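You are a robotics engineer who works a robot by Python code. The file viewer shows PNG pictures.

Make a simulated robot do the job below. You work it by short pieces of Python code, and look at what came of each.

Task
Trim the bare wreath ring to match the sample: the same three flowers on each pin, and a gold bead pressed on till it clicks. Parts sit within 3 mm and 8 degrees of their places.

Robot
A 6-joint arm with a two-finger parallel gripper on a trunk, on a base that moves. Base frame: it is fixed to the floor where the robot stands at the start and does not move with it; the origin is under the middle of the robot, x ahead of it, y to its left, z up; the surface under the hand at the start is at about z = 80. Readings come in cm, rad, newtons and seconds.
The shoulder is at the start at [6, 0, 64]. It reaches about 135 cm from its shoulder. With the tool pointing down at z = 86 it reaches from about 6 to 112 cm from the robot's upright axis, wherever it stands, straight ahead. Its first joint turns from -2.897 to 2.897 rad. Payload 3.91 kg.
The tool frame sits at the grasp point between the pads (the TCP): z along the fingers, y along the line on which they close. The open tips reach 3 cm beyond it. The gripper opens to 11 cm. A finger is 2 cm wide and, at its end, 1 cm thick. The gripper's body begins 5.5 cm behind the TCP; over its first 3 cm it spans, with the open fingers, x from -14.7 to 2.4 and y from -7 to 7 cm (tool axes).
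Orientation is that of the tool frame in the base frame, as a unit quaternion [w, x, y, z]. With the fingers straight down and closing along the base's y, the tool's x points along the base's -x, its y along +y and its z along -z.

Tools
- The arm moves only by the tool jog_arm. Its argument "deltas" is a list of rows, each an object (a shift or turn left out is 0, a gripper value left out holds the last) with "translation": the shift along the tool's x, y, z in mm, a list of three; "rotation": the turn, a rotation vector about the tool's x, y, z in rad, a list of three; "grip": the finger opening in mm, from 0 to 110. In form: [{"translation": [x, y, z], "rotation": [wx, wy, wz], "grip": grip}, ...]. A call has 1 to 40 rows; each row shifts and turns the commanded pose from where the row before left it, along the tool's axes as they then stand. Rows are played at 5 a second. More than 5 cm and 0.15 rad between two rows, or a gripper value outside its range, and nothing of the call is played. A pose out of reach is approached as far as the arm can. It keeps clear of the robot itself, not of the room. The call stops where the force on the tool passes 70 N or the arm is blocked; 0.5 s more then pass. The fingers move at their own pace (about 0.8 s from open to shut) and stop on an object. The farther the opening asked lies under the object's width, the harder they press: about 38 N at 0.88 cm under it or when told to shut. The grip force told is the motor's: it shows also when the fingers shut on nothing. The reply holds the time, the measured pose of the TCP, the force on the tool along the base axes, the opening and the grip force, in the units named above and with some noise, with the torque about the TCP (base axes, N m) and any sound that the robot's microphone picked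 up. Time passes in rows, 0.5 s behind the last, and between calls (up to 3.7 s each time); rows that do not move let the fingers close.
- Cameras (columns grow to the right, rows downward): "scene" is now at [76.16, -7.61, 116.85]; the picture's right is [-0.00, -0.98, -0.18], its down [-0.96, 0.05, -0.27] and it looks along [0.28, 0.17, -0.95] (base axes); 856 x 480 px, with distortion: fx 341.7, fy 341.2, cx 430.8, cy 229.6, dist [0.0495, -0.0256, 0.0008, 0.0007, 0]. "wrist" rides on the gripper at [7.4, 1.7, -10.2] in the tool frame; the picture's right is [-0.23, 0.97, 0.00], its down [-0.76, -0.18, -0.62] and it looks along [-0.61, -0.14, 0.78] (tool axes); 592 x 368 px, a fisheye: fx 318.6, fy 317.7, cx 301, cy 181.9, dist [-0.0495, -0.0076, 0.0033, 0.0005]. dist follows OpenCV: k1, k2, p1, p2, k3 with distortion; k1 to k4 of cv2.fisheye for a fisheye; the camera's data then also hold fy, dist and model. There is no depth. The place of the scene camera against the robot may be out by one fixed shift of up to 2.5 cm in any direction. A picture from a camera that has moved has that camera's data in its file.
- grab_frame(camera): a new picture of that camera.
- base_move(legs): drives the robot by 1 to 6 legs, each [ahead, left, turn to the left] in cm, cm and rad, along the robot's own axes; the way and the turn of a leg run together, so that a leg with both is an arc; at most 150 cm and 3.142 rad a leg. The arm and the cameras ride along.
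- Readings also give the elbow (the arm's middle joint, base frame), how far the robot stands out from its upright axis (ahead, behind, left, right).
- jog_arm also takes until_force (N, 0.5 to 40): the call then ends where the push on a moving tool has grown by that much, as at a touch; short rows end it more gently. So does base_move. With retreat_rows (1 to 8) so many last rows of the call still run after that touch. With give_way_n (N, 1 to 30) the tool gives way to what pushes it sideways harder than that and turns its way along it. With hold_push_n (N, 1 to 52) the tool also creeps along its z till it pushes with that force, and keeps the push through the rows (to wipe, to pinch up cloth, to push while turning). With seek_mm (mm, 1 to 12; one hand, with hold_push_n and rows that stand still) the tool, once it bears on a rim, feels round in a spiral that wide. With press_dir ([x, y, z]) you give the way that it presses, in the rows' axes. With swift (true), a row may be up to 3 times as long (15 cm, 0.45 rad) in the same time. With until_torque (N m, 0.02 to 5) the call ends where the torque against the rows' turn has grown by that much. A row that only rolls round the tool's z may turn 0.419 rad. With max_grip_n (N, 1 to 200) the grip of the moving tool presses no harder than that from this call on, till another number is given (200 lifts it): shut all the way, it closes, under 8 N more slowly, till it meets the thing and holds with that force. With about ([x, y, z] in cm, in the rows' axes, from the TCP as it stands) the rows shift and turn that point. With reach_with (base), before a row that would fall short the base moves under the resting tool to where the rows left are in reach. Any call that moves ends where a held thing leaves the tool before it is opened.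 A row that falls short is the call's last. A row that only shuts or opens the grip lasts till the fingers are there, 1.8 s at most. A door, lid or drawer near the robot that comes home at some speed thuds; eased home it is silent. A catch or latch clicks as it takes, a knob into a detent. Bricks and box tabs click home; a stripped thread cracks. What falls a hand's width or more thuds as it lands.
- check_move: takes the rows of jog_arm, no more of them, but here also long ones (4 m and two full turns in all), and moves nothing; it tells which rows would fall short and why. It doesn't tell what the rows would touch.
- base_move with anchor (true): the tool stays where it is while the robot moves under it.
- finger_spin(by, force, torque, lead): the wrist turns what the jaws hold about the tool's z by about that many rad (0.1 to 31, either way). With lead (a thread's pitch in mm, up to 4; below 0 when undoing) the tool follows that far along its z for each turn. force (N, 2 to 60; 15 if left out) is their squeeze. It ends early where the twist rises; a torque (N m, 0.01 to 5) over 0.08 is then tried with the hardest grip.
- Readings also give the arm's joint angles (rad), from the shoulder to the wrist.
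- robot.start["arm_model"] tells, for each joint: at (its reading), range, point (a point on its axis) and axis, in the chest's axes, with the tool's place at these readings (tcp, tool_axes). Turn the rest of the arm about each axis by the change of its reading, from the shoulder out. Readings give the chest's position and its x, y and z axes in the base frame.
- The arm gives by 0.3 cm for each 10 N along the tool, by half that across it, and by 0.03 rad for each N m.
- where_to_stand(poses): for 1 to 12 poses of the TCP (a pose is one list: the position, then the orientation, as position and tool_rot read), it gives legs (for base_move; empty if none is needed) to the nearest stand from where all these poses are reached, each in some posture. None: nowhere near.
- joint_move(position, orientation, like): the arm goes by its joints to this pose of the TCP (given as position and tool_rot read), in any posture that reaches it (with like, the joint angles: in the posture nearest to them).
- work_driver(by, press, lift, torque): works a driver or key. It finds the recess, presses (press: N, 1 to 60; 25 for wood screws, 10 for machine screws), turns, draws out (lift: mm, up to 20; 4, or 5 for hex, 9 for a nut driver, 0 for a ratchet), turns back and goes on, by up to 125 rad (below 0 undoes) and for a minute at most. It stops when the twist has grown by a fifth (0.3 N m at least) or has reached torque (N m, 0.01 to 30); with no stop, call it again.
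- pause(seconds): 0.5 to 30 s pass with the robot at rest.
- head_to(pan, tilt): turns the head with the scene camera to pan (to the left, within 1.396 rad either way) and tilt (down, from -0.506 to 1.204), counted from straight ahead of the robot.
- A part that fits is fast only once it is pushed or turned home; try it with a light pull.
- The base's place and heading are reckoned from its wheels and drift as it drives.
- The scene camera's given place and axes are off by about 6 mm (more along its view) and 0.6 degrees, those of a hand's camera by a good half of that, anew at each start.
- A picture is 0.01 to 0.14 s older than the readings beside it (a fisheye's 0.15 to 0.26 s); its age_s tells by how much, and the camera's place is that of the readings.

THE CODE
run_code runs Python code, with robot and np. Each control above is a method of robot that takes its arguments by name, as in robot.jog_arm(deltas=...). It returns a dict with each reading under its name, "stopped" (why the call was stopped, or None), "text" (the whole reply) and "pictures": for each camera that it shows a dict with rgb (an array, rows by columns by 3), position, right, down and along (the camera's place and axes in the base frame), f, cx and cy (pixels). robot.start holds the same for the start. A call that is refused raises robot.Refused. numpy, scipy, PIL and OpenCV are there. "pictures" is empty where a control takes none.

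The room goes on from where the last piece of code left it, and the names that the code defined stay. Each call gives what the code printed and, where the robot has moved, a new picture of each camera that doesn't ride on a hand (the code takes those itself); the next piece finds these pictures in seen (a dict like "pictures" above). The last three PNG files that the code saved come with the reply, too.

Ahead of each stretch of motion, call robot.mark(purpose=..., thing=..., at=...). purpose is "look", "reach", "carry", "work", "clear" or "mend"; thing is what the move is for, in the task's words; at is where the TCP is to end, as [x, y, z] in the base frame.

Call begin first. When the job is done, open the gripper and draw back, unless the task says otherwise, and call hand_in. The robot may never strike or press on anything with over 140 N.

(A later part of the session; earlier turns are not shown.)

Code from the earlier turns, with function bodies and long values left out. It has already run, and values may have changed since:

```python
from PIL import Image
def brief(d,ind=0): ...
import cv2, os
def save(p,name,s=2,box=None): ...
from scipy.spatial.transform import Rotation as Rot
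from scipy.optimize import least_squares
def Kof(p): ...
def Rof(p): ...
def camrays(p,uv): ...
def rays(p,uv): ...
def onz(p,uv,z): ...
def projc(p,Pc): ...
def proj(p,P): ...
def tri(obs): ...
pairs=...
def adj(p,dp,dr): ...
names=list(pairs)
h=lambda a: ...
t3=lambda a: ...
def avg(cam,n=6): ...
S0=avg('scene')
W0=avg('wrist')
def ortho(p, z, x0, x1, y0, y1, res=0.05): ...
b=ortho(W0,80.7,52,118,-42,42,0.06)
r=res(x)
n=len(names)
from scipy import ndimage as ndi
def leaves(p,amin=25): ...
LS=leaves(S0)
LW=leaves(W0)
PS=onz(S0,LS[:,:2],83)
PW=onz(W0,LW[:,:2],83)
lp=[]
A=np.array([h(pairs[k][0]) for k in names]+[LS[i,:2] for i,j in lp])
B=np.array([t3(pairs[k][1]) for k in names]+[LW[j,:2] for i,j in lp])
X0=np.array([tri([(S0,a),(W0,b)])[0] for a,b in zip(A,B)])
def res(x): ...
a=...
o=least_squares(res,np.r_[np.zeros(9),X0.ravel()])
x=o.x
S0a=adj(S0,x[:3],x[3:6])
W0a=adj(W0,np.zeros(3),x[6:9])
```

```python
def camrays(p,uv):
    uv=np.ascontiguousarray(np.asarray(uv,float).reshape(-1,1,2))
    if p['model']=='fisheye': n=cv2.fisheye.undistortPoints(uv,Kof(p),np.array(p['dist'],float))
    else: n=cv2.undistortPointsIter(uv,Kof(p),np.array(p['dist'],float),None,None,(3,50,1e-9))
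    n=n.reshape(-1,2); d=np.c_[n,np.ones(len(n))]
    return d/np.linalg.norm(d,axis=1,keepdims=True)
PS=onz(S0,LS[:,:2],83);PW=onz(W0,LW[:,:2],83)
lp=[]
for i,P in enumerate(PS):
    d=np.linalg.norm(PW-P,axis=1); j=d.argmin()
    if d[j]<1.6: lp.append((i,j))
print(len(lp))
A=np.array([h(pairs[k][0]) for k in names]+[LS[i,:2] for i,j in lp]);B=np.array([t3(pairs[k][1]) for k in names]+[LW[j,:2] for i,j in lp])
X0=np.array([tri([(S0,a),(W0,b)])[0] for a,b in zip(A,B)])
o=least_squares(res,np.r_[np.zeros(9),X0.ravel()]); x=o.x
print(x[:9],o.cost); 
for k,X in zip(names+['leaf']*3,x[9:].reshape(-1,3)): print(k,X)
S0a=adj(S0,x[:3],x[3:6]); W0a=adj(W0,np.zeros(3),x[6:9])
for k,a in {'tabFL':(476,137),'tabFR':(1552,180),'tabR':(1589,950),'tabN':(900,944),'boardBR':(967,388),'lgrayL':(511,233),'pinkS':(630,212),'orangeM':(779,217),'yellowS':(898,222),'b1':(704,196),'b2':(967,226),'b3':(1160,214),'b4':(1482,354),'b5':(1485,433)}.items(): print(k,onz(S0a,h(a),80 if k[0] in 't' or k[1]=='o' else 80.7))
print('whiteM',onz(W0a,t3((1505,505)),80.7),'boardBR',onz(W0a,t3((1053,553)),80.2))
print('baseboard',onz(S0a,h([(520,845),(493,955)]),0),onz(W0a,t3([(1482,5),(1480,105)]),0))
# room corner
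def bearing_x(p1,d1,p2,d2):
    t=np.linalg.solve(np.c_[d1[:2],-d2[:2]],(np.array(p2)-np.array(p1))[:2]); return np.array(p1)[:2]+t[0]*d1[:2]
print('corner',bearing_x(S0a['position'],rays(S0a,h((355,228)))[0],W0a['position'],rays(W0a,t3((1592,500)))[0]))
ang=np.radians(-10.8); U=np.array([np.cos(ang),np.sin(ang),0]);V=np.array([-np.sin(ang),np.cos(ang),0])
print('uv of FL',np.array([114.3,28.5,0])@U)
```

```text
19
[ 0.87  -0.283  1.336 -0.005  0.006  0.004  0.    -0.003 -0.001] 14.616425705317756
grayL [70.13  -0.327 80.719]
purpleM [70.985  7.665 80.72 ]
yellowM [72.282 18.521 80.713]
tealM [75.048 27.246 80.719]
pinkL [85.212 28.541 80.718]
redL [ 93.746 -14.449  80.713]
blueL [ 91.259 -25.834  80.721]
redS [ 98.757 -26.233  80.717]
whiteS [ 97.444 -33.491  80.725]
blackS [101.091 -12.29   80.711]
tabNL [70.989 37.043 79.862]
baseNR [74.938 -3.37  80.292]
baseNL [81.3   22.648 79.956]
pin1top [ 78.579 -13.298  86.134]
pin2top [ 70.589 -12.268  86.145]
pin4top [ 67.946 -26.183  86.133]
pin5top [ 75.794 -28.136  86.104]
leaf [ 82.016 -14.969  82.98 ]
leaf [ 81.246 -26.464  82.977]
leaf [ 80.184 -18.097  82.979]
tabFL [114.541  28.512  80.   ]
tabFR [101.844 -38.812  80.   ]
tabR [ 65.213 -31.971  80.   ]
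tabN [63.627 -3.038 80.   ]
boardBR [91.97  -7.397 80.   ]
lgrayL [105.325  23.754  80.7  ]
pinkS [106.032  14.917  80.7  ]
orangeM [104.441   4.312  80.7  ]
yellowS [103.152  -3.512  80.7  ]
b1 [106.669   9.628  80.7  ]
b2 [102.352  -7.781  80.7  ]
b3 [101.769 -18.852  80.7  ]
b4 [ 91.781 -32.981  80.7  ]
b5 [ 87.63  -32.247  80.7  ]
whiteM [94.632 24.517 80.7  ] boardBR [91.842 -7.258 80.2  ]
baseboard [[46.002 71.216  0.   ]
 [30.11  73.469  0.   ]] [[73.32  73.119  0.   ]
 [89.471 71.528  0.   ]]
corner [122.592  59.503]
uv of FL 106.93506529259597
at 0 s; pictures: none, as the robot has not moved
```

```python
robot.mark(purpose='look',thing='wreath ring and its pins',at=[61.9,-9.5,114.5])
r=robot.head_to(pan=0.0,tilt=0.95)
print(r['text'])
S1=avg('scene'); brief({k:v for k,v in S1.items() if k!='f32'}); save(S1,'s1.png',2)
```

```text
time: 1.5
position: [61.93, -9.57, 114.52]
tool_rot: [-0.001, 0.0, 1.0, 0.0]
contact_force: [0.3, -0.8, -0.7]
ft_torque: [-0.01, -0.01, -0.03]
grip_width: 11.0
grasp_force: 0.1
joint angles: [0.171, -0.031, 0.0, 1.466, 0.0, 1.705, -0.171]
elbow: [9.05, -0.54, 123.49]
robot x, y, heading: [0.34, -0.12, 0.003]
stands out: [73.0, 30.5, 30.5, 30.5]
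chest position: [6.13, -0.04, 63.89]
chest axes: [[1.0, 0.0, -0.0028], [0.0, 1.0, 0.0003], [0.0028, -0.0003, 1.0]]
head pan, tilt: [0.061, 0.529]
cut short: leg 1
position [ 66.5   -8.88 115.91]
right [ 0.    -0.998 -0.061]
down [-0.863 -0.031  0.505]
along [-0.506  0.053 -0.861]
f 341.7
cx 430.8
cy 229.6
fy 341.2
dist [ 0.05  -0.026  0.001  0.001  0.   ]
model radial
age_s 0.065
rgb (480, 856, 3)
sd [0. 0. 0.]
at 2 s; pictures: scene, s1.png
```

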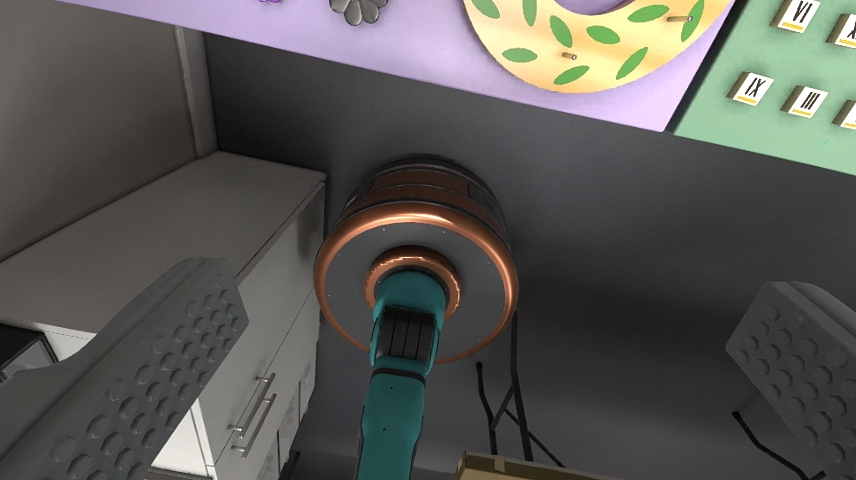

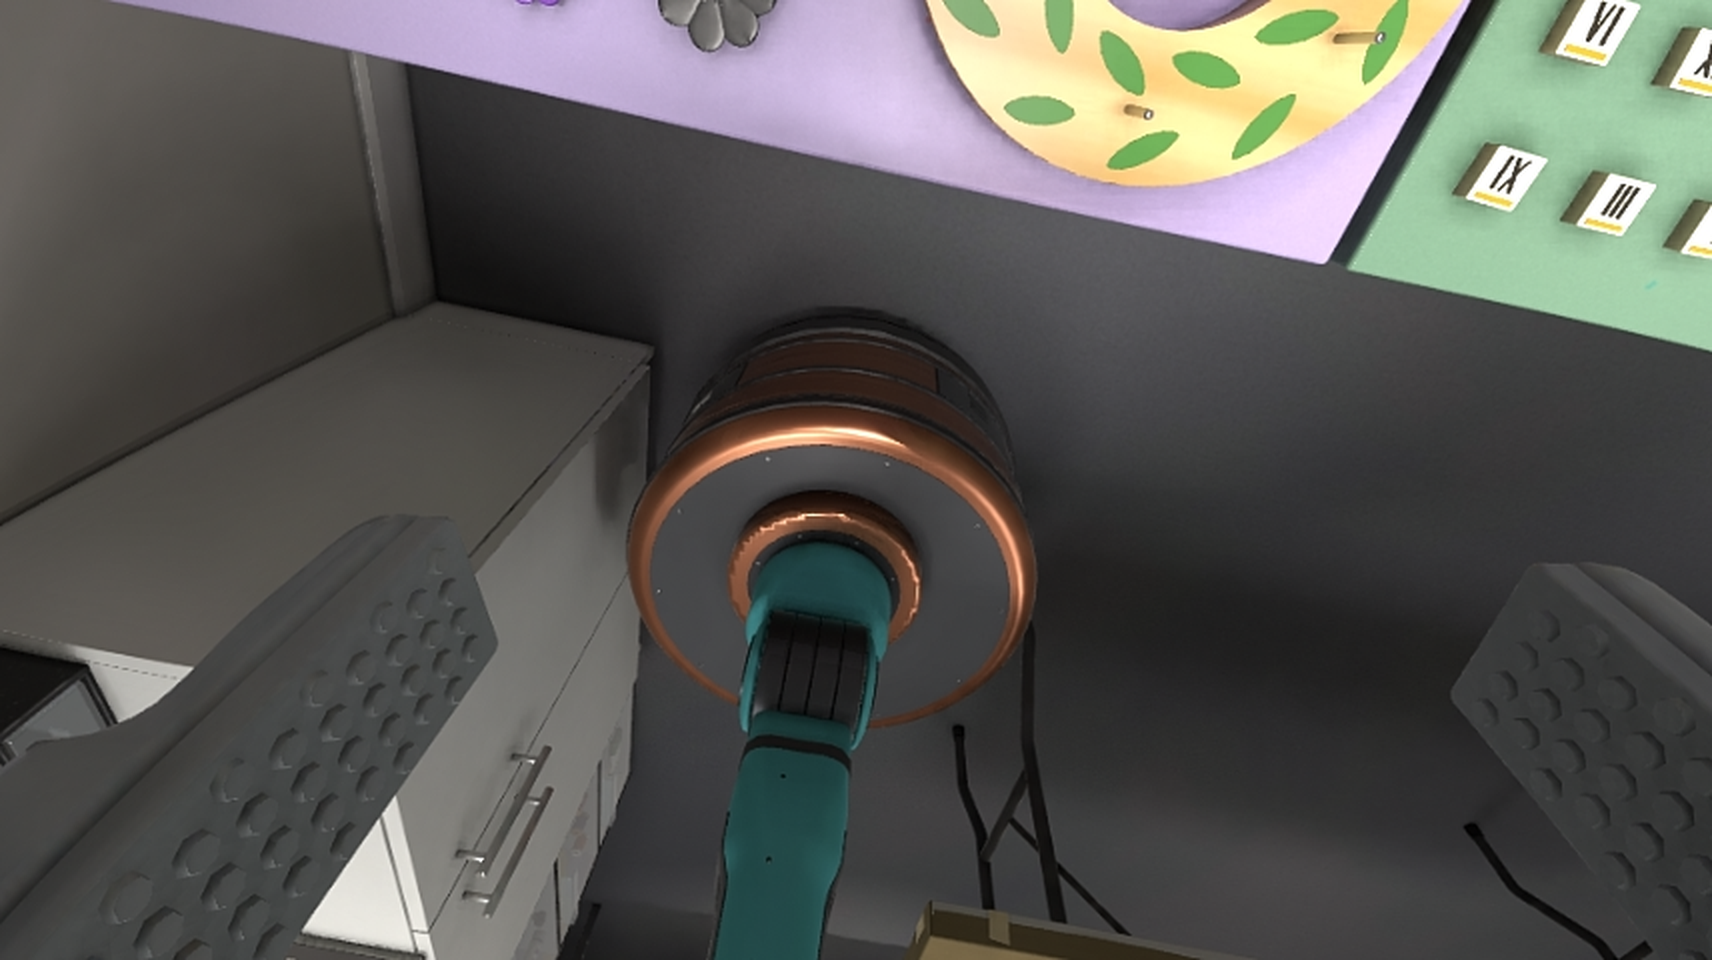

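```python
W1=avg('wrist'); print(W1['position'],W1['along']); save(W1,'w1.png',3)
print({k:v for k,v in r.items() if k not in('pictures','text')})
print(robot.check_move(deltas=[{'translation':[0,0,100]}])['text'])
```

```text
[ 54.6   -7.88 124.76] [ 0.606 -0.141 -0.783]
{'stopped': None, 'time': 1.5, 'position': [61.93, -9.57, 114.52], 'tool_rot': [-0.001, 0.0, 1.0, 0.0], 'contact_force': [0.3, -0.8, -0.7], 'ft_torque': [-0.01, -0.01, -0.03], 'grip_width': 11.0, 'grasp_force': 0.1, 'joint angles': [0.171, -0.031, 0.0, 1.466, 0.0, 1.705, -0.171], 'elbow': [9.05, -0.54, 123.49], 'robot x, y, heading': [0.34, -0.12, 0.003], 'stands out': [73.0, 30.5, 30.5, 30.5], 'chest position': [6.13, -0.04, 63.89], 'chest axes': [[1.0, 0.0, -0.0028], [0.0, 1.0, 0.0003], [0.0028, -0.0003, 1.0]], 'head pan, tilt': [0.061, 0.529], 'cut short': 'leg 1'}
every row is in reach
at 2 s; pictures: scene, w1.png
```

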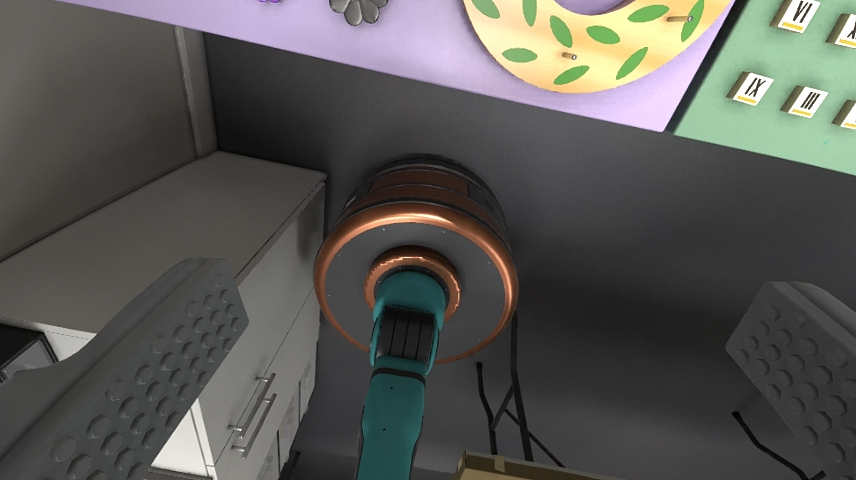

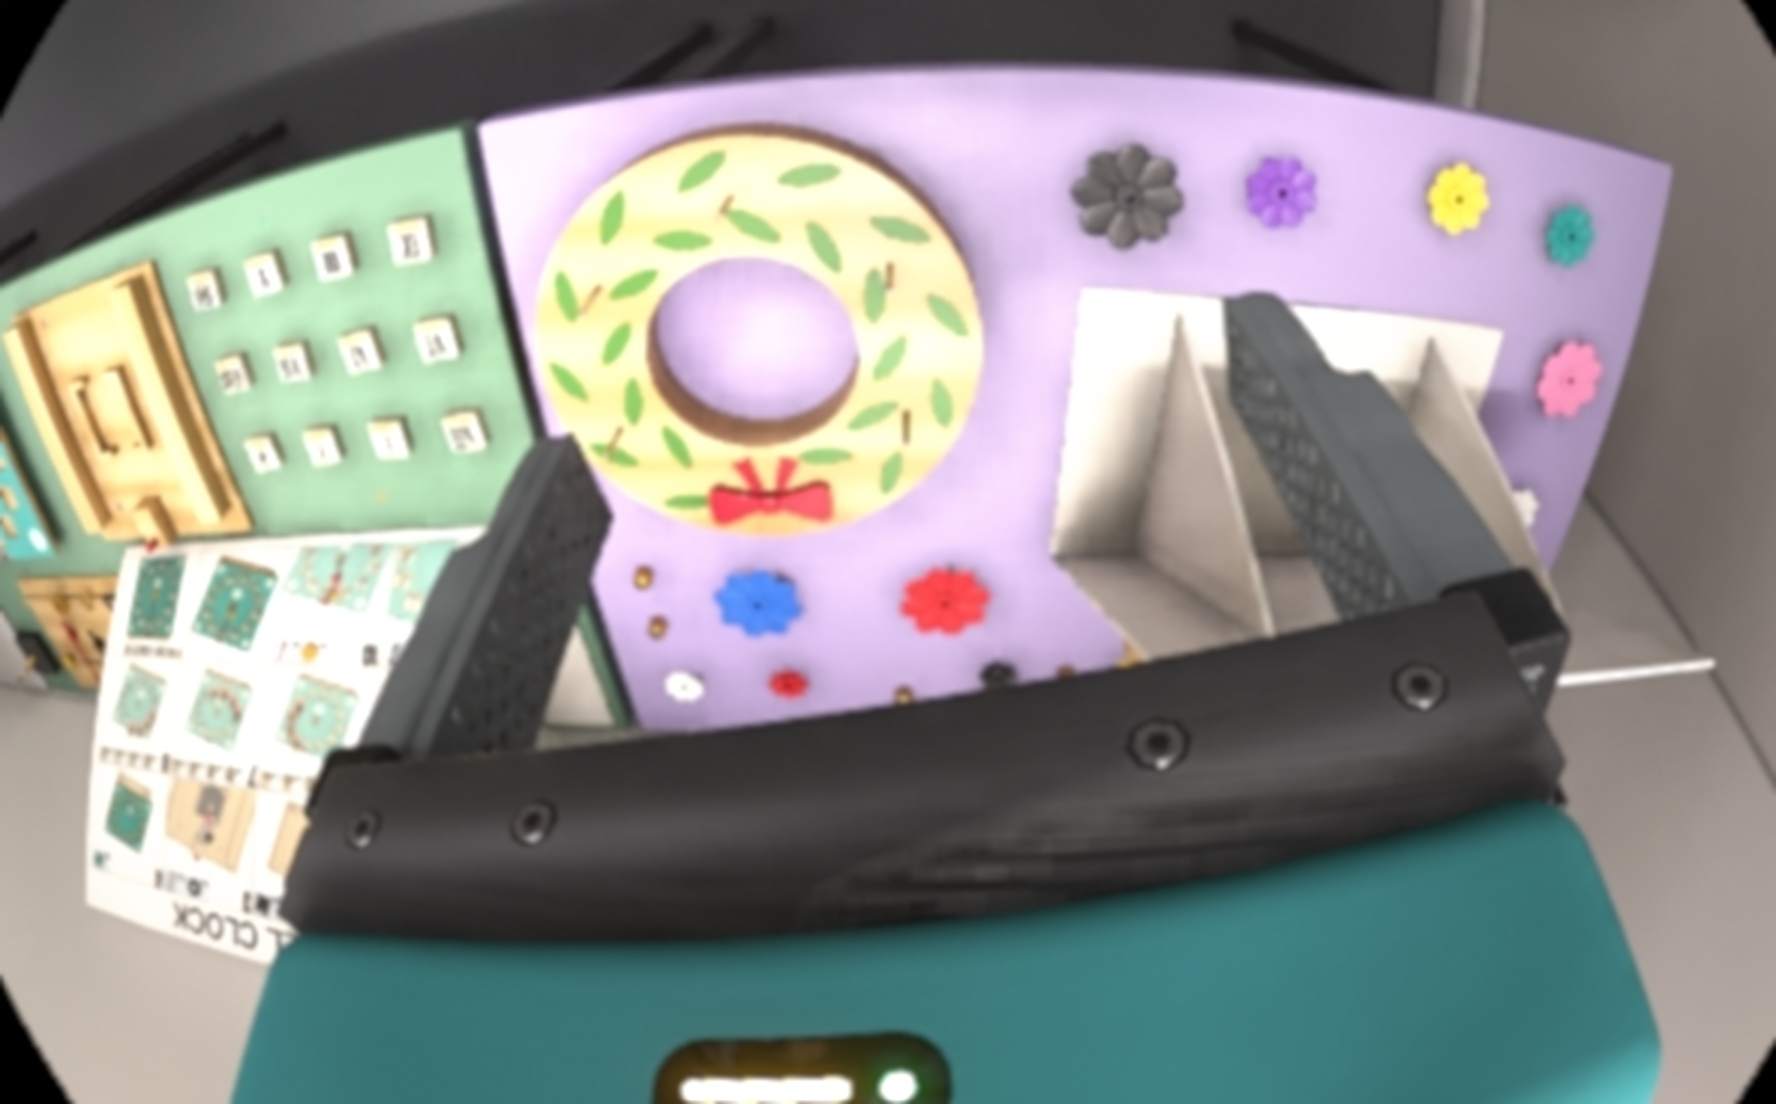

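```python
def uv(P): P=np.atleast_2d(P); return np.c_[P@U,P@V,P[:,2]].squeeze()
def xy(u,v,z=0): return u*U+v*V+np.array([0,0,z])
S1a=adj(S1,np.array([0.87,-0.283,1.336]),np.array([-0.005,0.006,0.004]))
print('cabinet foot',onz(S1a,h([(640,640),(630,770),(600,840)]),0))
print('legs',uv(onz(W0a,t3([(1237,25),(710,35),(770,20),(280,130)]),0)))
print('pin3',tri([(S1a,h((1148,114))),(W0a,t3((722,213)))]),'pin4',proj(S1a,[67.946,-26.183,86.133])*2+.5, 'tab corner',tri([(S1a,h((1325,263))),(W0a,t3((478,122)))]))
# hand outline in the tool frame from wrist picture
def pose(r):
    q=r['tool_rot']; return np.array(r['position'],float),Rot.from_quat([q[1],q[2],q[3],q[0]]).as_matrix()
p0,R0=pose(r)
def intool(p,uvp,axis,val,p0=p0,R0=R0):
    o=R0.T@(np.array(p['position'])-p0); d=rays(p,uvp)@R0; t=(val-o[axis])/d[:,axis]; return o+d*t[:,None]
print('rail ends x=2.4',intool(W1,t3([(1500,620),(1560,790),(345,765),(290,915),(1568,630)]),0,2.4))
print('teal',intool(W1,t3([(1560,805),(1660,1050),(300,935),(232,1100)]),0,2.4))
print('fingers wrist',intool(W1,t3([(1224,298),(1228,398),(1345,615)]),1,5.5),intool(W1,t3([(571,435),(612,515),(538,728)]),1,-5.5))
print('fingers scene',intool(S1,h([(450,517),(497,643),(292,935)]),1,5.5),intool(S1,h([(1535,565),(1451,694),(1635,955)]),1,-5.5))
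am=robot.start['arm_model']
AT=np.array(am['at']);AP=np.array(am['point'],float);AX=np.array(am['axis'],float);ATCP=np.array(am['tcp']);AR=np.array(am['tool_axes']).T
RNG=np.array(am['range'])
def fk(q):
    R=np.eye(3);t=np.zeros(3);pts=[]
    for i in range(7):
        pts.append(R@AP[i]+t)
        if np.linalg.norm(AX[i])<.5: continue
        Ri=Rot.from_rotvec(AX[i]/np.linalg.norm(AX[i])*(q[i]-AT[i])).as_matrix()
        t=R@(AP[i]-Ri@AP[i])+t; R=R@Ri
    return R@ATCP+t,R@AR,np.array(pts)
def ik(P,R,chest,q0):
    def f(q):
        p,Rr,_=fk(np.r_[q[:2],0,q[2:]]); return np.r_[p+chest-P,30*Rot.from_matrix(Rr@R.T).as_rotvec()]
    o=least_squares(f,np.r_[q0[:2],q0[3:]]); q=np.r_[o.x[:2],0,o.x[2:]]; return q,o.cost
def Rtool(yaw,pitch=0,roll=0):
    # yaw in the table frame: direction (deg from +u, to the left) of the head side (-x); pitch>0 leans the hand's back toward the head side
    Rd=np.array([[-1,0,0],[0,1,0],[0,0,-1.]])
    return Rot.from_euler('z',ang+np.radians(yaw)).as_matrix()@Rot.from_euler('y',np.radians(pitch)).as_matrix()@Rot.from_euler('x',np.radians(roll)).as_matrix()@Rd
def segdist(a,b,P):
    d=b-a;t=np.clip((P-a)@d/(d@d),0,1);return np.linalg.norm(P-a-t[:,None]*d,axis=1).min()
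TLc=np.array([84.2,21.9,105.2]);TRc=TLc-26.8*np.array([.2385,.971,0]);edge=np.linspace(TLc,TRc,60)
for bx in (0,24,30,34):
  chest=np.array([6.13+bx,-0.04,63.89]); out=[]
  for n,(u,v,yaw,pit) in {'yS':(100.6,15.9,-90,0),'oM':(100.6,23.8,-90,0),'pS':(100.6,34.5,-90,0),'lg':(99,43,90,0),'wM':(88.4,41.8,90,0),'wM15':(88.4,41.8,90,15),'pL':(78.4,44,90,0),'pL15':(78.4,44,90,15)}.items():
    R=Rtool(yaw,pit);P=xy(u,v,80.2)-3*R[:,2]
    q,c=ik(P,R,chest,AT);_,_,pts=fk(q);pts+=chest
    out.append('%s %.1f'%(n,segdist(pts[4],pts[5],edge))+('' if c<1e-3 else '!'))
  print(bx,out,q)
```

```text
cabinet foot [[ -55.031   50.665    0.   ]
 [-105.033   61.361    0.   ]
 [-139.293   76.181    0.   ]]
legs [[ 68.29   45.987   0.   ]
 [ 69.213 -23.051   0.   ]
 [ 68.014 -15.075   0.   ]
 [ 69.026 -93.685   0.   ]]
pin3 (array([ 65.16 , -18.409,  86.36 ]), [array([-2.9,  0.3]), array([-1.5,  0.7])]) pin4 [[1374.868   28.668]] tab corner (array([ 57.959, -30.529,  80.377]), [array([-1.7,  0.1]), array([-0.7,  0.5])])
rail ends x=2.4 [[ 2.4    5.006 -5.976]
 [ 2.4    4.784 -7.518]
 [ 2.4   -4.836 -5.621]
 [ 2.4   -4.767 -7.34 ]
 [ 2.4    5.524 -6.242]]
teal [[ 2.4    4.734 -7.626]
 [ 2.4    4.784 -9.478]
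 [ 2.4   -4.537 -7.531]
 [ 2.4   -4.774 -9.207]]
fingers wrist [[ 0.379  5.5    3.827]
 [-1.683  5.5    3.982]
 [-1.482  5.5   -1.935]] [[ 0.875 -5.5    2.708]
 [-0.901 -5.5    2.787]
 [-0.972 -5.5   -2.105]]
fingers scene [[-0.273  5.5    4.452]
 [ 1.604  5.5    4.468]
 [ 1.634  5.5    1.271]] [[-0.257 -5.5    4.359]
 [ 1.598 -5.5    4.4  ]
 [ 1.839 -5.5    1.853]]
0 ['yS 1.9', 'oM 1.3', 'pS 0.2', 'lg 1.2', 'wM 0.7', 'wM15 4.4', 'pL 5.9', 'pL15 10.7'] [-0.405  0.525  0.     1.319 -0.216  1.452 -0.936]
24 ['yS 7.5', 'oM 7.3', 'pS 7.0', 'lg 6.3', 'wM 3.1', 'wM15 4.4', 'pL 5.4', 'pL15 9.7'] [-0.548  0.171  0.     1.834 -0.197  1.321 -0.768]
30 ['yS 8.2', 'oM 8.1', 'pS 7.9', 'lg 7.2', 'wM 3.4', 'wM15 4.5', 'pL 5.2', 'pL15 9.4'] [-0.599  0.091  0.     1.933 -0.188  1.312 -0.718]
34 ['yS 8.5', 'oM 8.5', 'pS 8.4', 'lg 7.8', 'wM 3.6', 'wM15 4.5', 'pL 5.1', 'pL15 9.1'] [-0.638  0.038  0.     1.994 -0.18   1.31  -0.68 ]
at 2 s; pictures: none, as the robot has not moved
```

```python
robot.mark(purpose='reach',thing='large red flower (drive up to the table)',at=[91.9,-9.5,114.5])
r=robot.base_move(legs=[[30,0,0]])
print(r['text'])
S2=avg('scene');W2=avg('wrist');print(S2['position'],W2['position']); save(S2,'s2.png',2);save(W2,'w2.png',3); r2=r
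```

```text
time: 3.9
position: [91.55, -8.72, 114.56]
tool_rot: [-0.001, -0.007, 1.0, 0.0]
contact_force: [0.3, 1.3, -0.5]
ft_torque: [-0.03, 0.02, 0.0]
grip_width: 11.0
grasp_force: 0.1
joint angles: [0.171, -0.03, 0.0, 1.466, 0.0, 1.705, -0.171]
elbow: [38.58, -0.37, 123.11]
robot x, y, heading: [29.16, -0.31, 0.017]
stands out: [73.0, 30.5, 30.5, 30.5]
chest position: [35.55, 0.1, 63.99]
chest axes: [[0.9999, 0.0128, -0.003], [-0.0128, 0.9999, 0.0003], [0.003, -0.0003, 1.0]]
head pan, tilt: [0.061, 0.529]
[ 96.05  -8.   115.89] [ 83.99  -7.04 124.8 ]
at 4 s; pictures: scene, s2.png, w2.png
```

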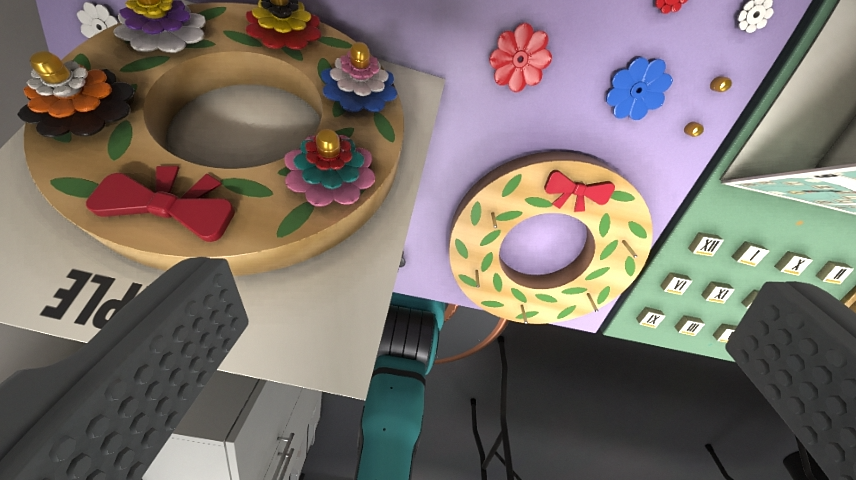

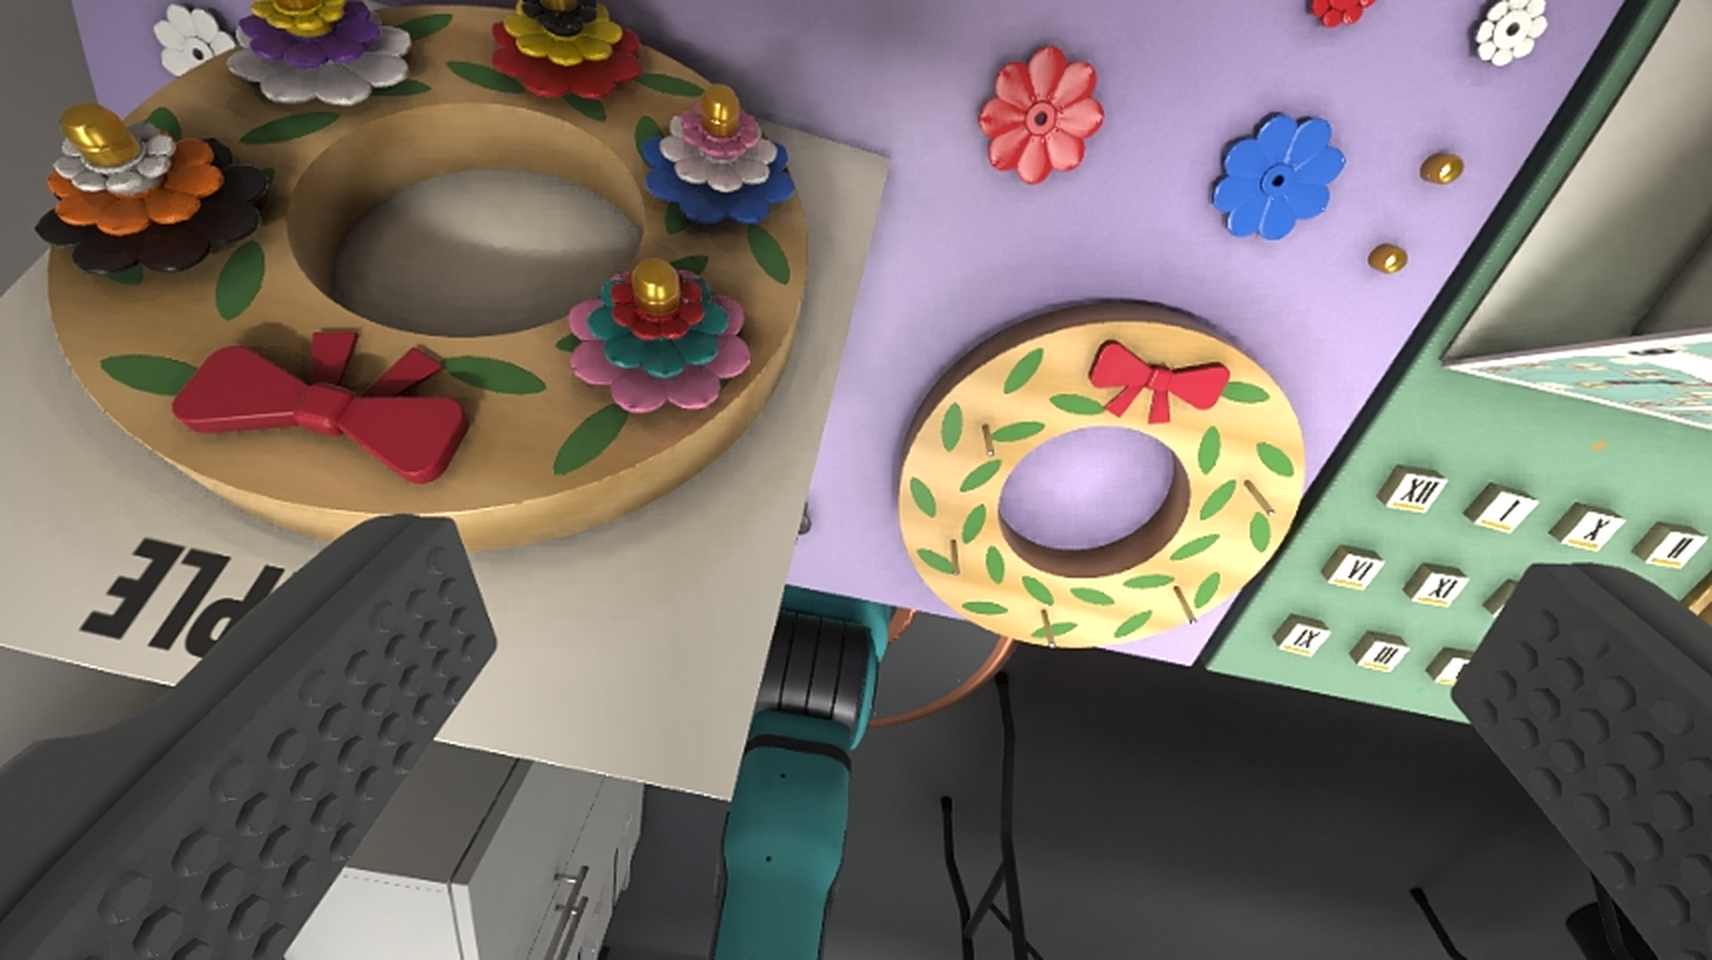

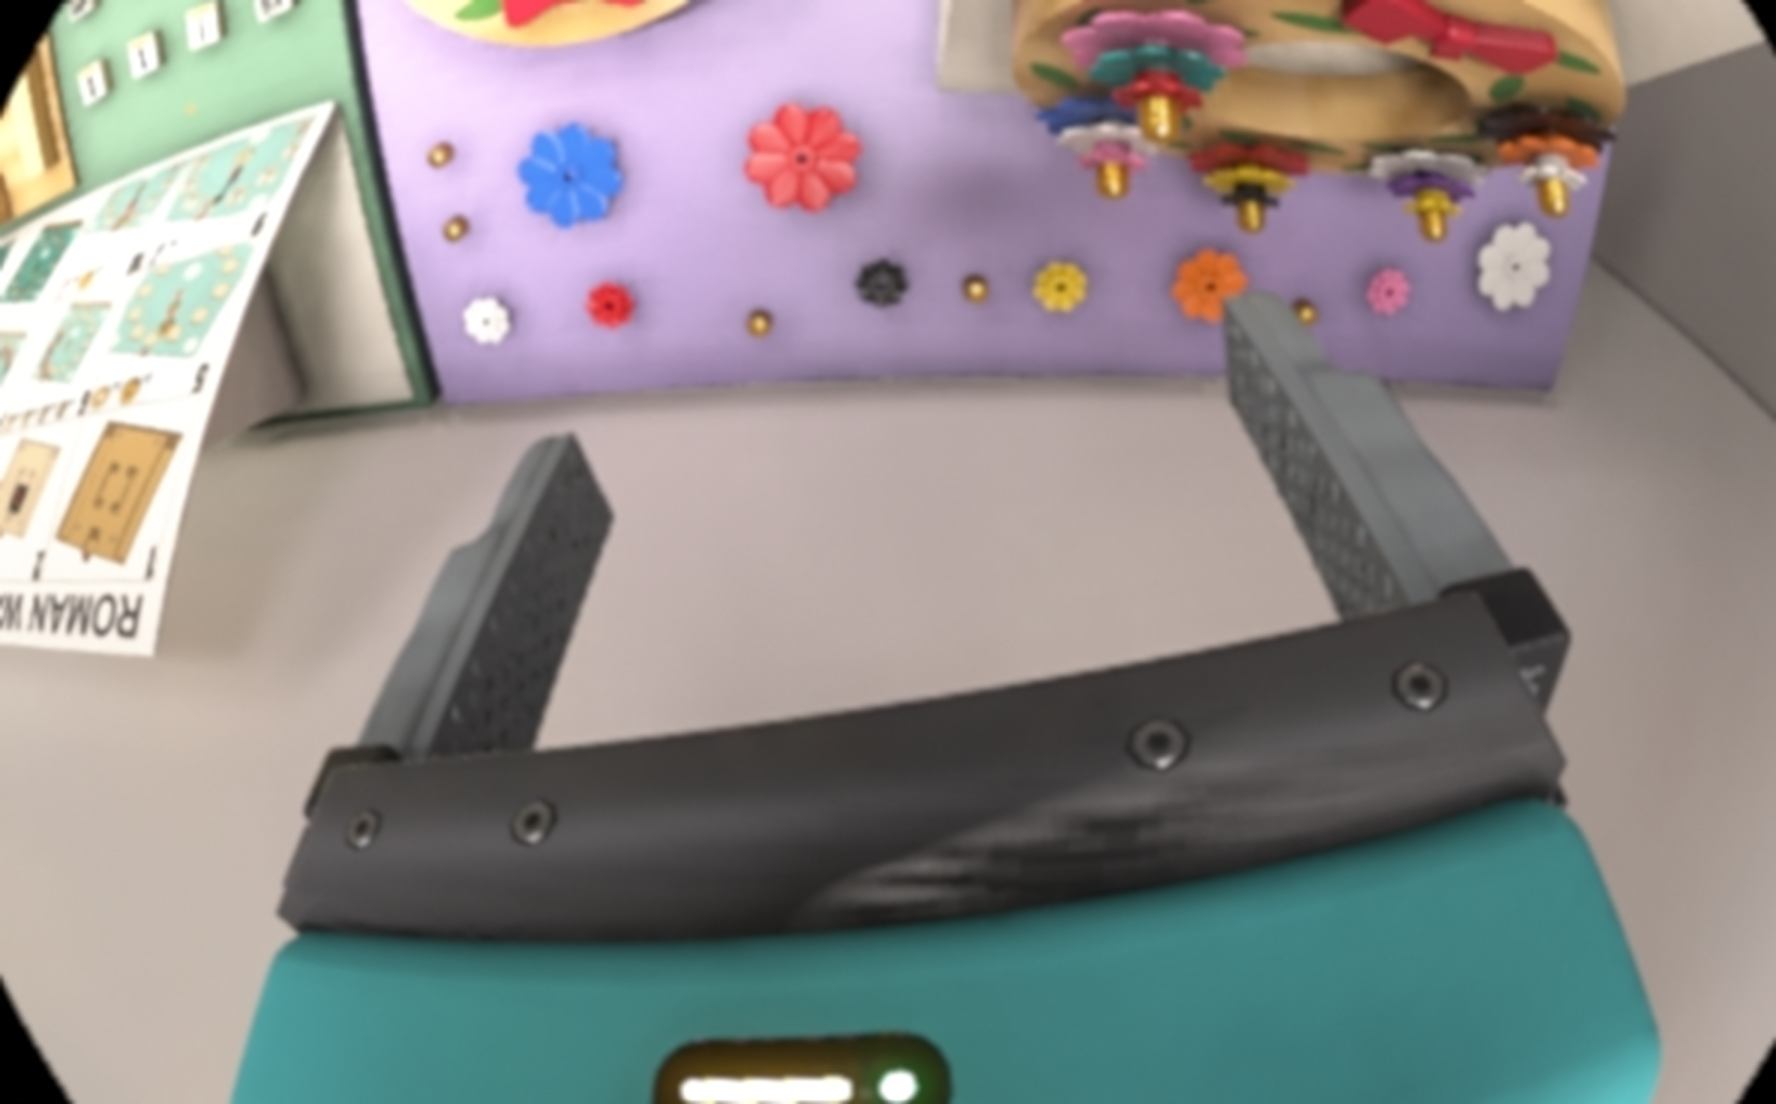

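```python
save(S2,'a.png',5,(0,0,410,270)); save(S2,'b.png',7,(440,135,665,335)); save(S0,'c.png',5,(495,230,805,480))
```

```text
at 4 s; pictures: b.png, c.png
```

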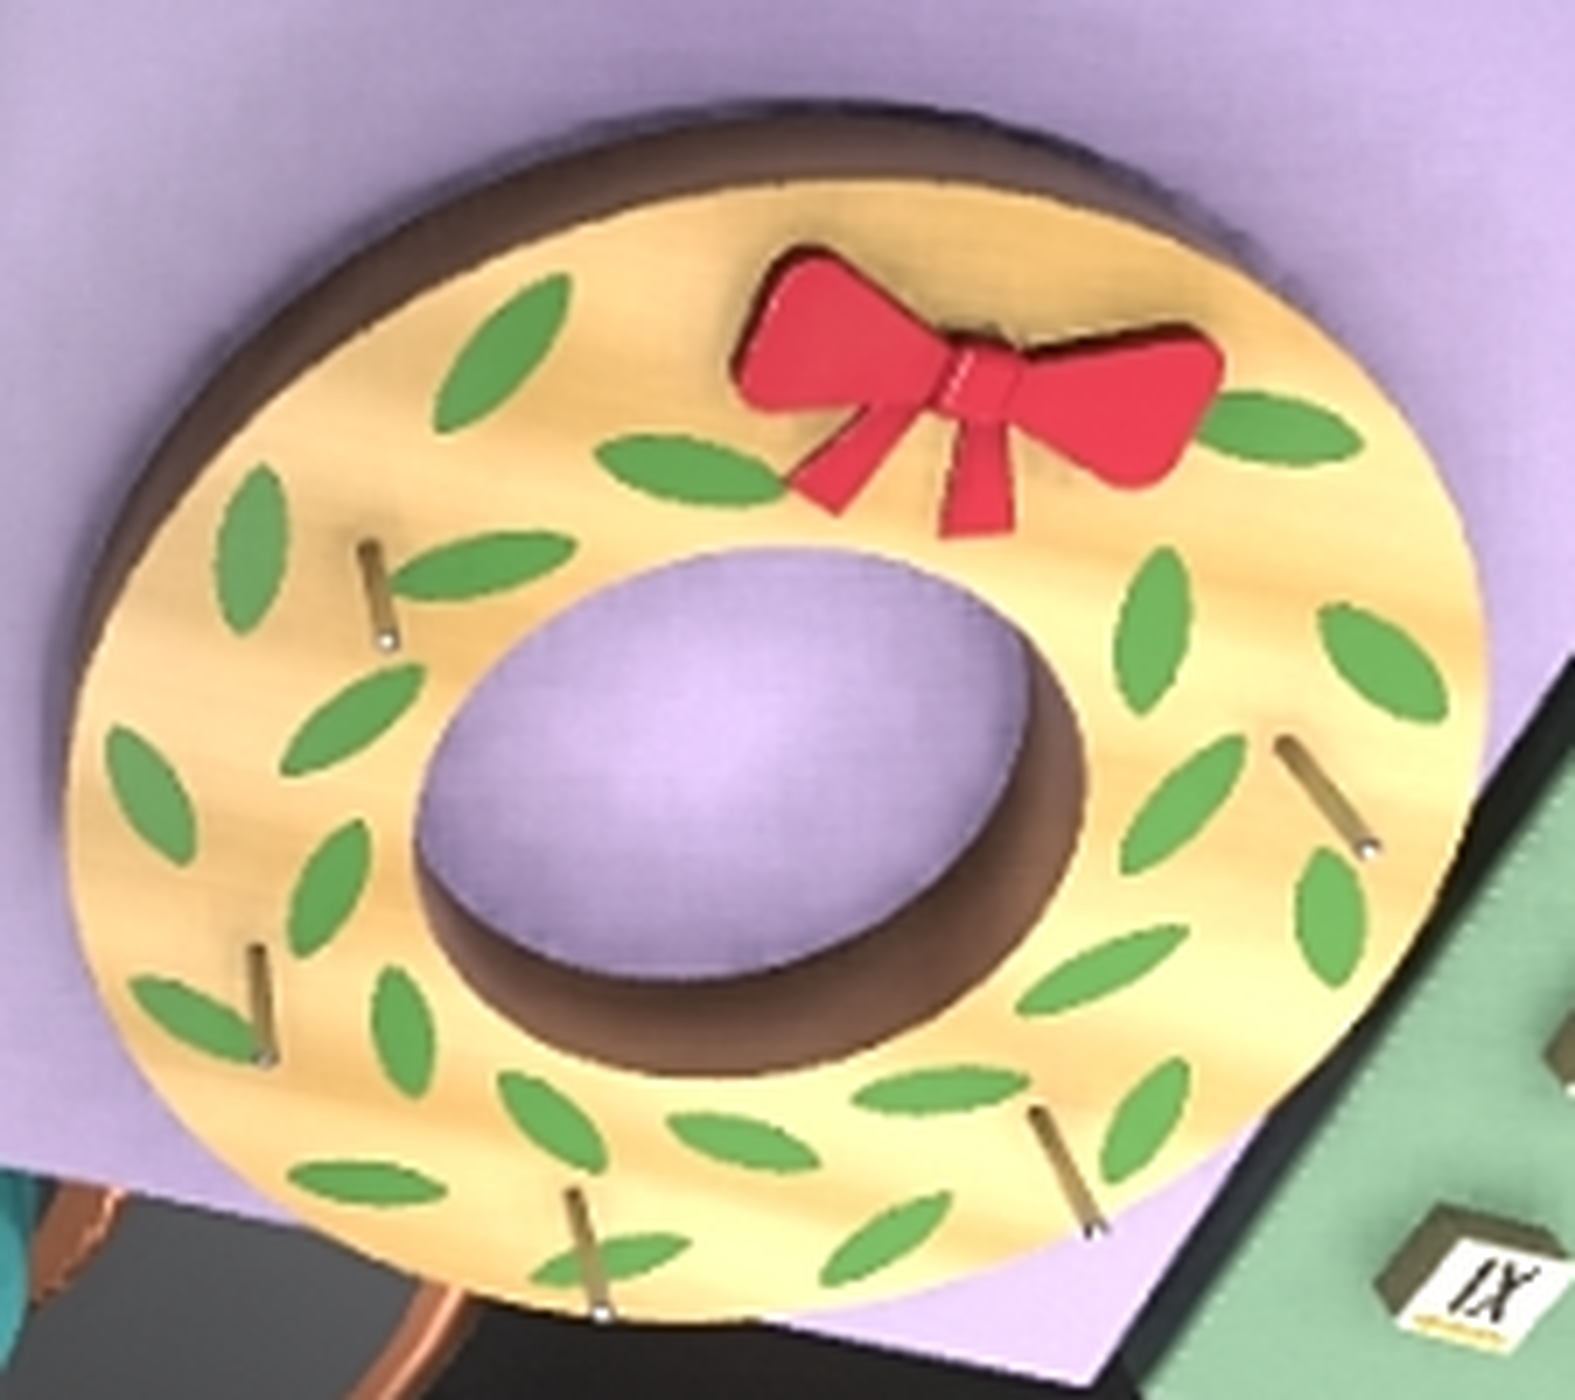

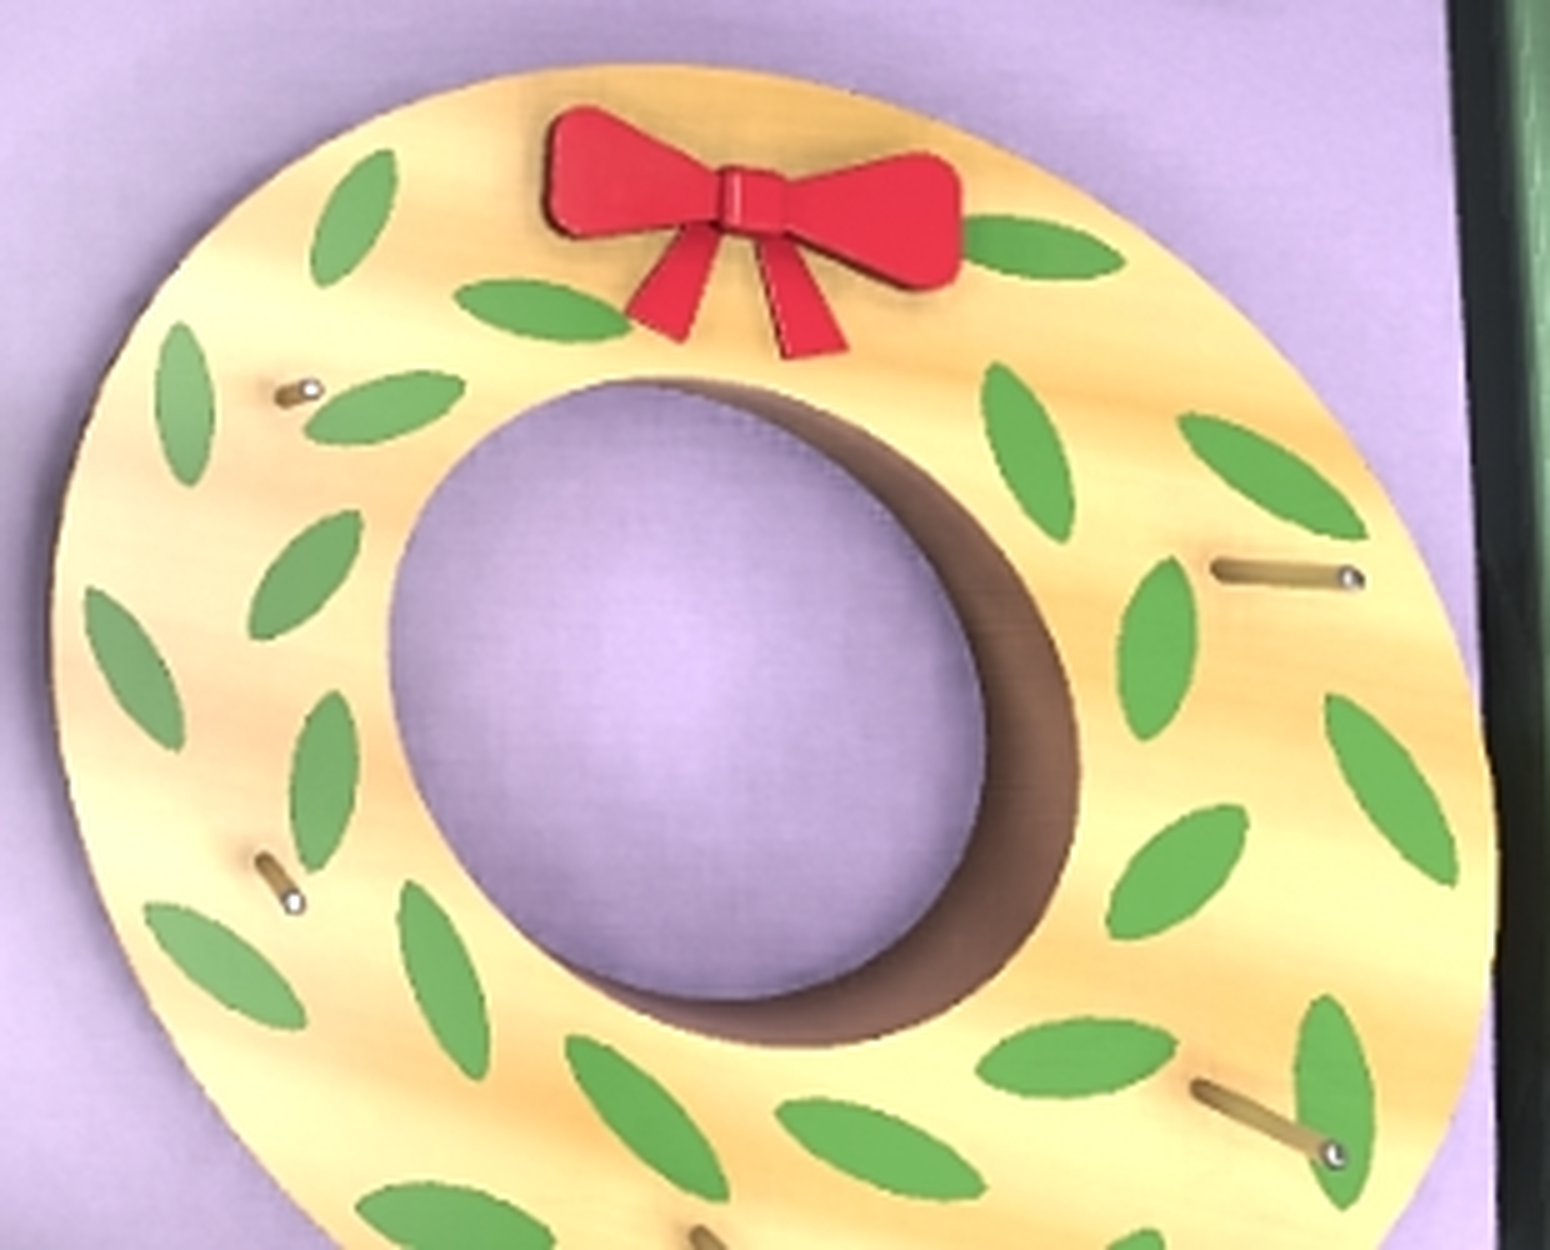

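```python
def planeimg(p,O,ex,ey,hx,hy,res=0.03,src=None):
    # image whose columns run along ex and rows run against ey (ey is up)
    xs=np.arange(-hx,hx+1e-9,res); ys=np.arange(hy,-hy-1e-9,-res)
    XX,YY=np.meshgrid(xs,ys); P=np.array(O)+XX.reshape(-1,1)*ex+YY.reshape(-1,1)*ey
    u=proj(p,P).astype(np.float32).reshape(len(ys),len(xs),2)
    behind=((P-np.array(p['position']))@Rof(p))[:,2].reshape(XX.shape)<0.25*np.linalg.norm(P-np.array(p['position']),axis=1).reshape(XX.shape)
    u[behind]=-100
    im=cv2.remap(p.get('f32',p['rgb'].astype(np.float32)) if src is None else src,u[...,0],u[...,1],cv2.INTER_CUBIC)
    return im,XX,YY
def show(ims,name):
    if not isinstance(ims,list): ims=[ims]
    H=max(i.shape[0] for i in ims); ims=[np.pad(i,((0,H-i.shape[0]),(0,4),(0,0))) for i in ims]
    Image.fromarray(np.clip(np.hstack(ims),0,255).astype(np.uint8)).save(name)
EX=np.array([0,-1.,0]);EY=np.array([1.,0,0])
def leafpts(p,O,ex=EX,ey=EY,hw=12.5,res=0.04):
    im,XX,YY=planeimg(p,O,ex,ey,hw,hw,res)
    g=(im[...,1]-im[...,0])/(im.sum(2)/3+10)
    m=(g>0.08)&(im[...,1]>im[...,2]+8); lab,n=ndi.label(m); out=[]
    for i in range(1,n+1):
        mm=lab==i; a=mm.sum()*res*res
        if not 1.5<a<4.5: continue
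        X=XX[mm];Y=YY[mm]; ev=np.sqrt(np.linalg.eigvalsh(np.cov(X,Y)))
        fill=a/(4*np.pi*ev[0]*ev[1])
        out.append((X.mean(),Y.mean(),a,ev[1]*4,ev[0]*4,fill))
    return np.array(out)
dS=np.array([0.87,-0.283,1.336]);rS=np.array([-0.005,0.006,0.004])
S2a=adj(S2,dS,rS)
C0=np.array([73.3,-20,83])
for p in (S0a,S2a): print(leafpts(p,C0))
show([planeimg(p,C0,EX,EY,12,12,0.04)[0] for p in (S0a,S2a,W0a)],'a.png')
```

```text
[[-5.032  8.722  2.446  2.982  1.046  0.999]
 [ 6.425  7.945  2.158  2.498  1.115  0.986]
 [-1.919  6.897  2.421  2.903  1.063  0.999]
 [-8.474  5.215  2.394  2.924  1.045  0.997]
 [ 5.607  4.409  2.55   2.941  1.106  0.998]
 [-4.836  5.124  2.443  2.946  1.058  0.998]
 [ 9.207  4.009  2.522  2.965  1.085  0.998]
 [-6.575  2.102  2.395  2.894  1.056  0.998]
 [ 6.921  1.225  2.528  2.973  1.084  0.998]
 [-9.779  0.43   2.307  2.891  1.018  0.998]
 [ 9.882 -0.891  2.555  2.996  1.088  0.998]
 [-6.611 -1.356  2.405  2.925  1.049  0.998]
 [ 6.527 -2.201  2.605  2.96   1.122  0.998]
 [-4.981 -4.381  2.501  2.948  1.082  0.998]
 [-8.599 -4.37   2.454  2.947  1.063  0.998]
 [ 8.126 -5.435  2.381  3.021  1.072  0.936]
 [ 4.485 -5.033  2.57   2.973  1.102  0.998]
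 [-2.066 -6.263  2.496  2.963  1.075  0.998]
 [ 1.39  -6.487  2.578  2.973  1.106  0.998]
 [-5.281 -7.954  2.296  3.012  0.988  0.982]]
[[-4.849  9.116  2.376  2.882  1.051  0.998]
 [ 6.764  8.307  2.106  2.418  1.128  0.983]
 [-1.705  7.269  2.384  2.891  1.051  0.999]
 [-8.325  5.566  2.315  2.861  1.032  0.998]
 [ 5.896  4.734  2.582  2.954  1.117  0.997]
 [-4.667  5.479  2.344  2.871  1.041  0.999]
 [ 9.547  4.309  2.582  2.996  1.099  0.998]
 [-6.409  2.451  2.363  2.855  1.056  0.998]
 [ 7.221  1.518  2.53   2.96   1.089  0.999]
 [-9.64   0.762  2.298  2.843  1.031  0.998]
 [10.213 -0.639  2.566  2.975  1.1    0.998]
 [-6.453 -1.027  2.358  2.895  1.039  0.998]
 [ 6.821 -1.939  2.678  2.96   1.154  0.998]
 [-4.811 -4.101  2.421  2.905  1.063  0.998]
 [-8.499 -4.064  2.187  2.715  1.03   0.996]
 [ 8.401 -5.279  2.616  3.001  1.112  0.998]
 [ 4.723 -4.812  2.618  2.939  1.136  0.998]
 [-1.879 -6.015  2.456  2.946  1.063  0.999]
 [ 1.595 -6.23   2.53   2.893  1.116  0.998]
 [-5.07  -7.749  2.323  2.817  1.052  0.998]
 [ 4.533 -8.471  2.63   2.97   1.13   0.998]]
at 4 s; pictures: a.png
```

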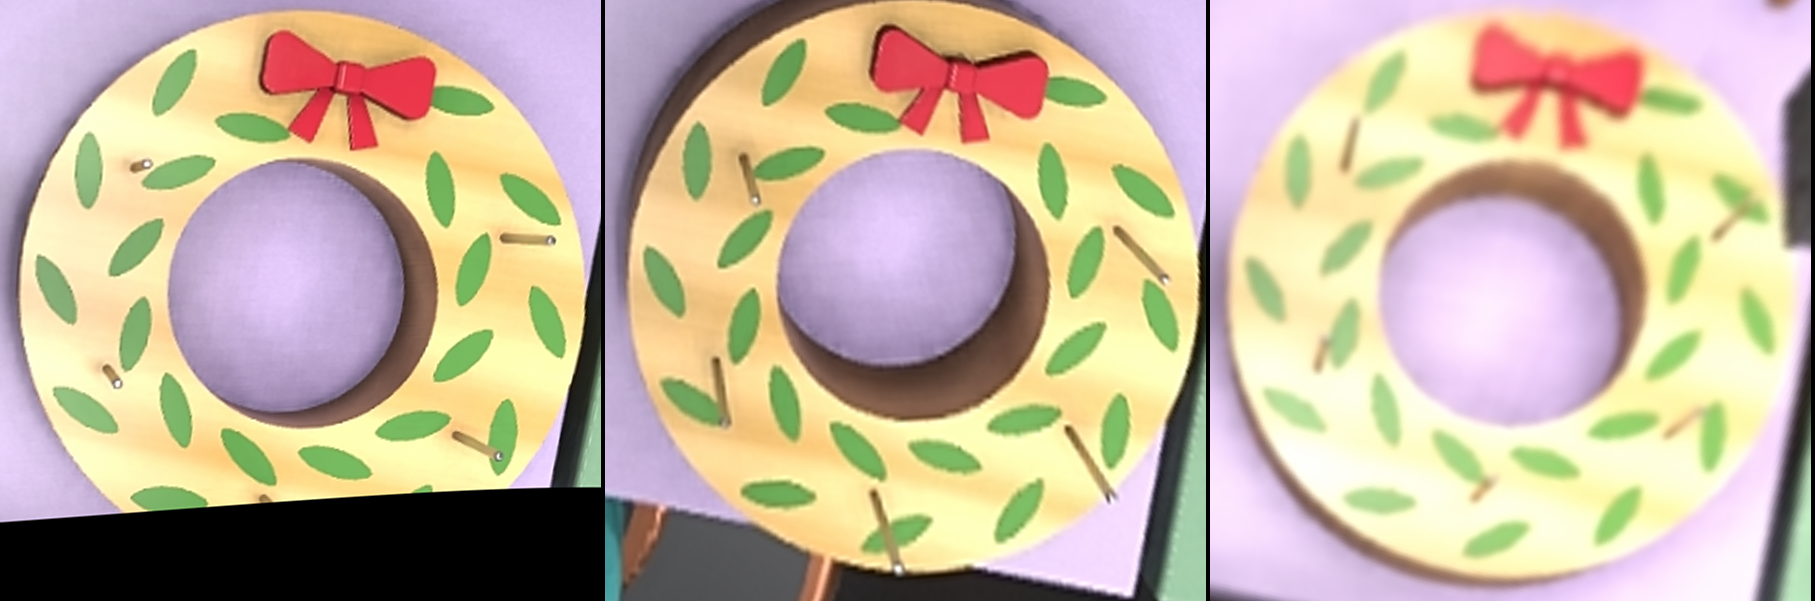

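```python
PARTS={'grayL':(70.13,-0.33),'purpleM':(70.99,7.67),'yellowM':(72.28,18.52),'tealM':(75.05,27.25),'pinkL':(85.2,28.54),'redL':(93.75,-14.45),'blueL':(91.26,-25.83),'redS':(98.76,-26.23),'whiteS':(97.44,-33.49),'blackS':(101.09,-12.29),'whiteL':(105.3,23.75),'pinkS':(106.03,14.92),'orangeM':(104.44,4.31),'yellowS':(103.15,-3.51),'whiteM':(94.6,24.5)}
show([planeimg(S0a,np.r_[PARTS[k],80.7],EX,EY,3.2,3.2,0.015)[0] for k in ('grayL','redL','purpleM','redS')],'a.png')
save(S2,'b.png',4.5,(0,0,410,270))
```

```text
at 4 s; pictures: a.png, b.png
```

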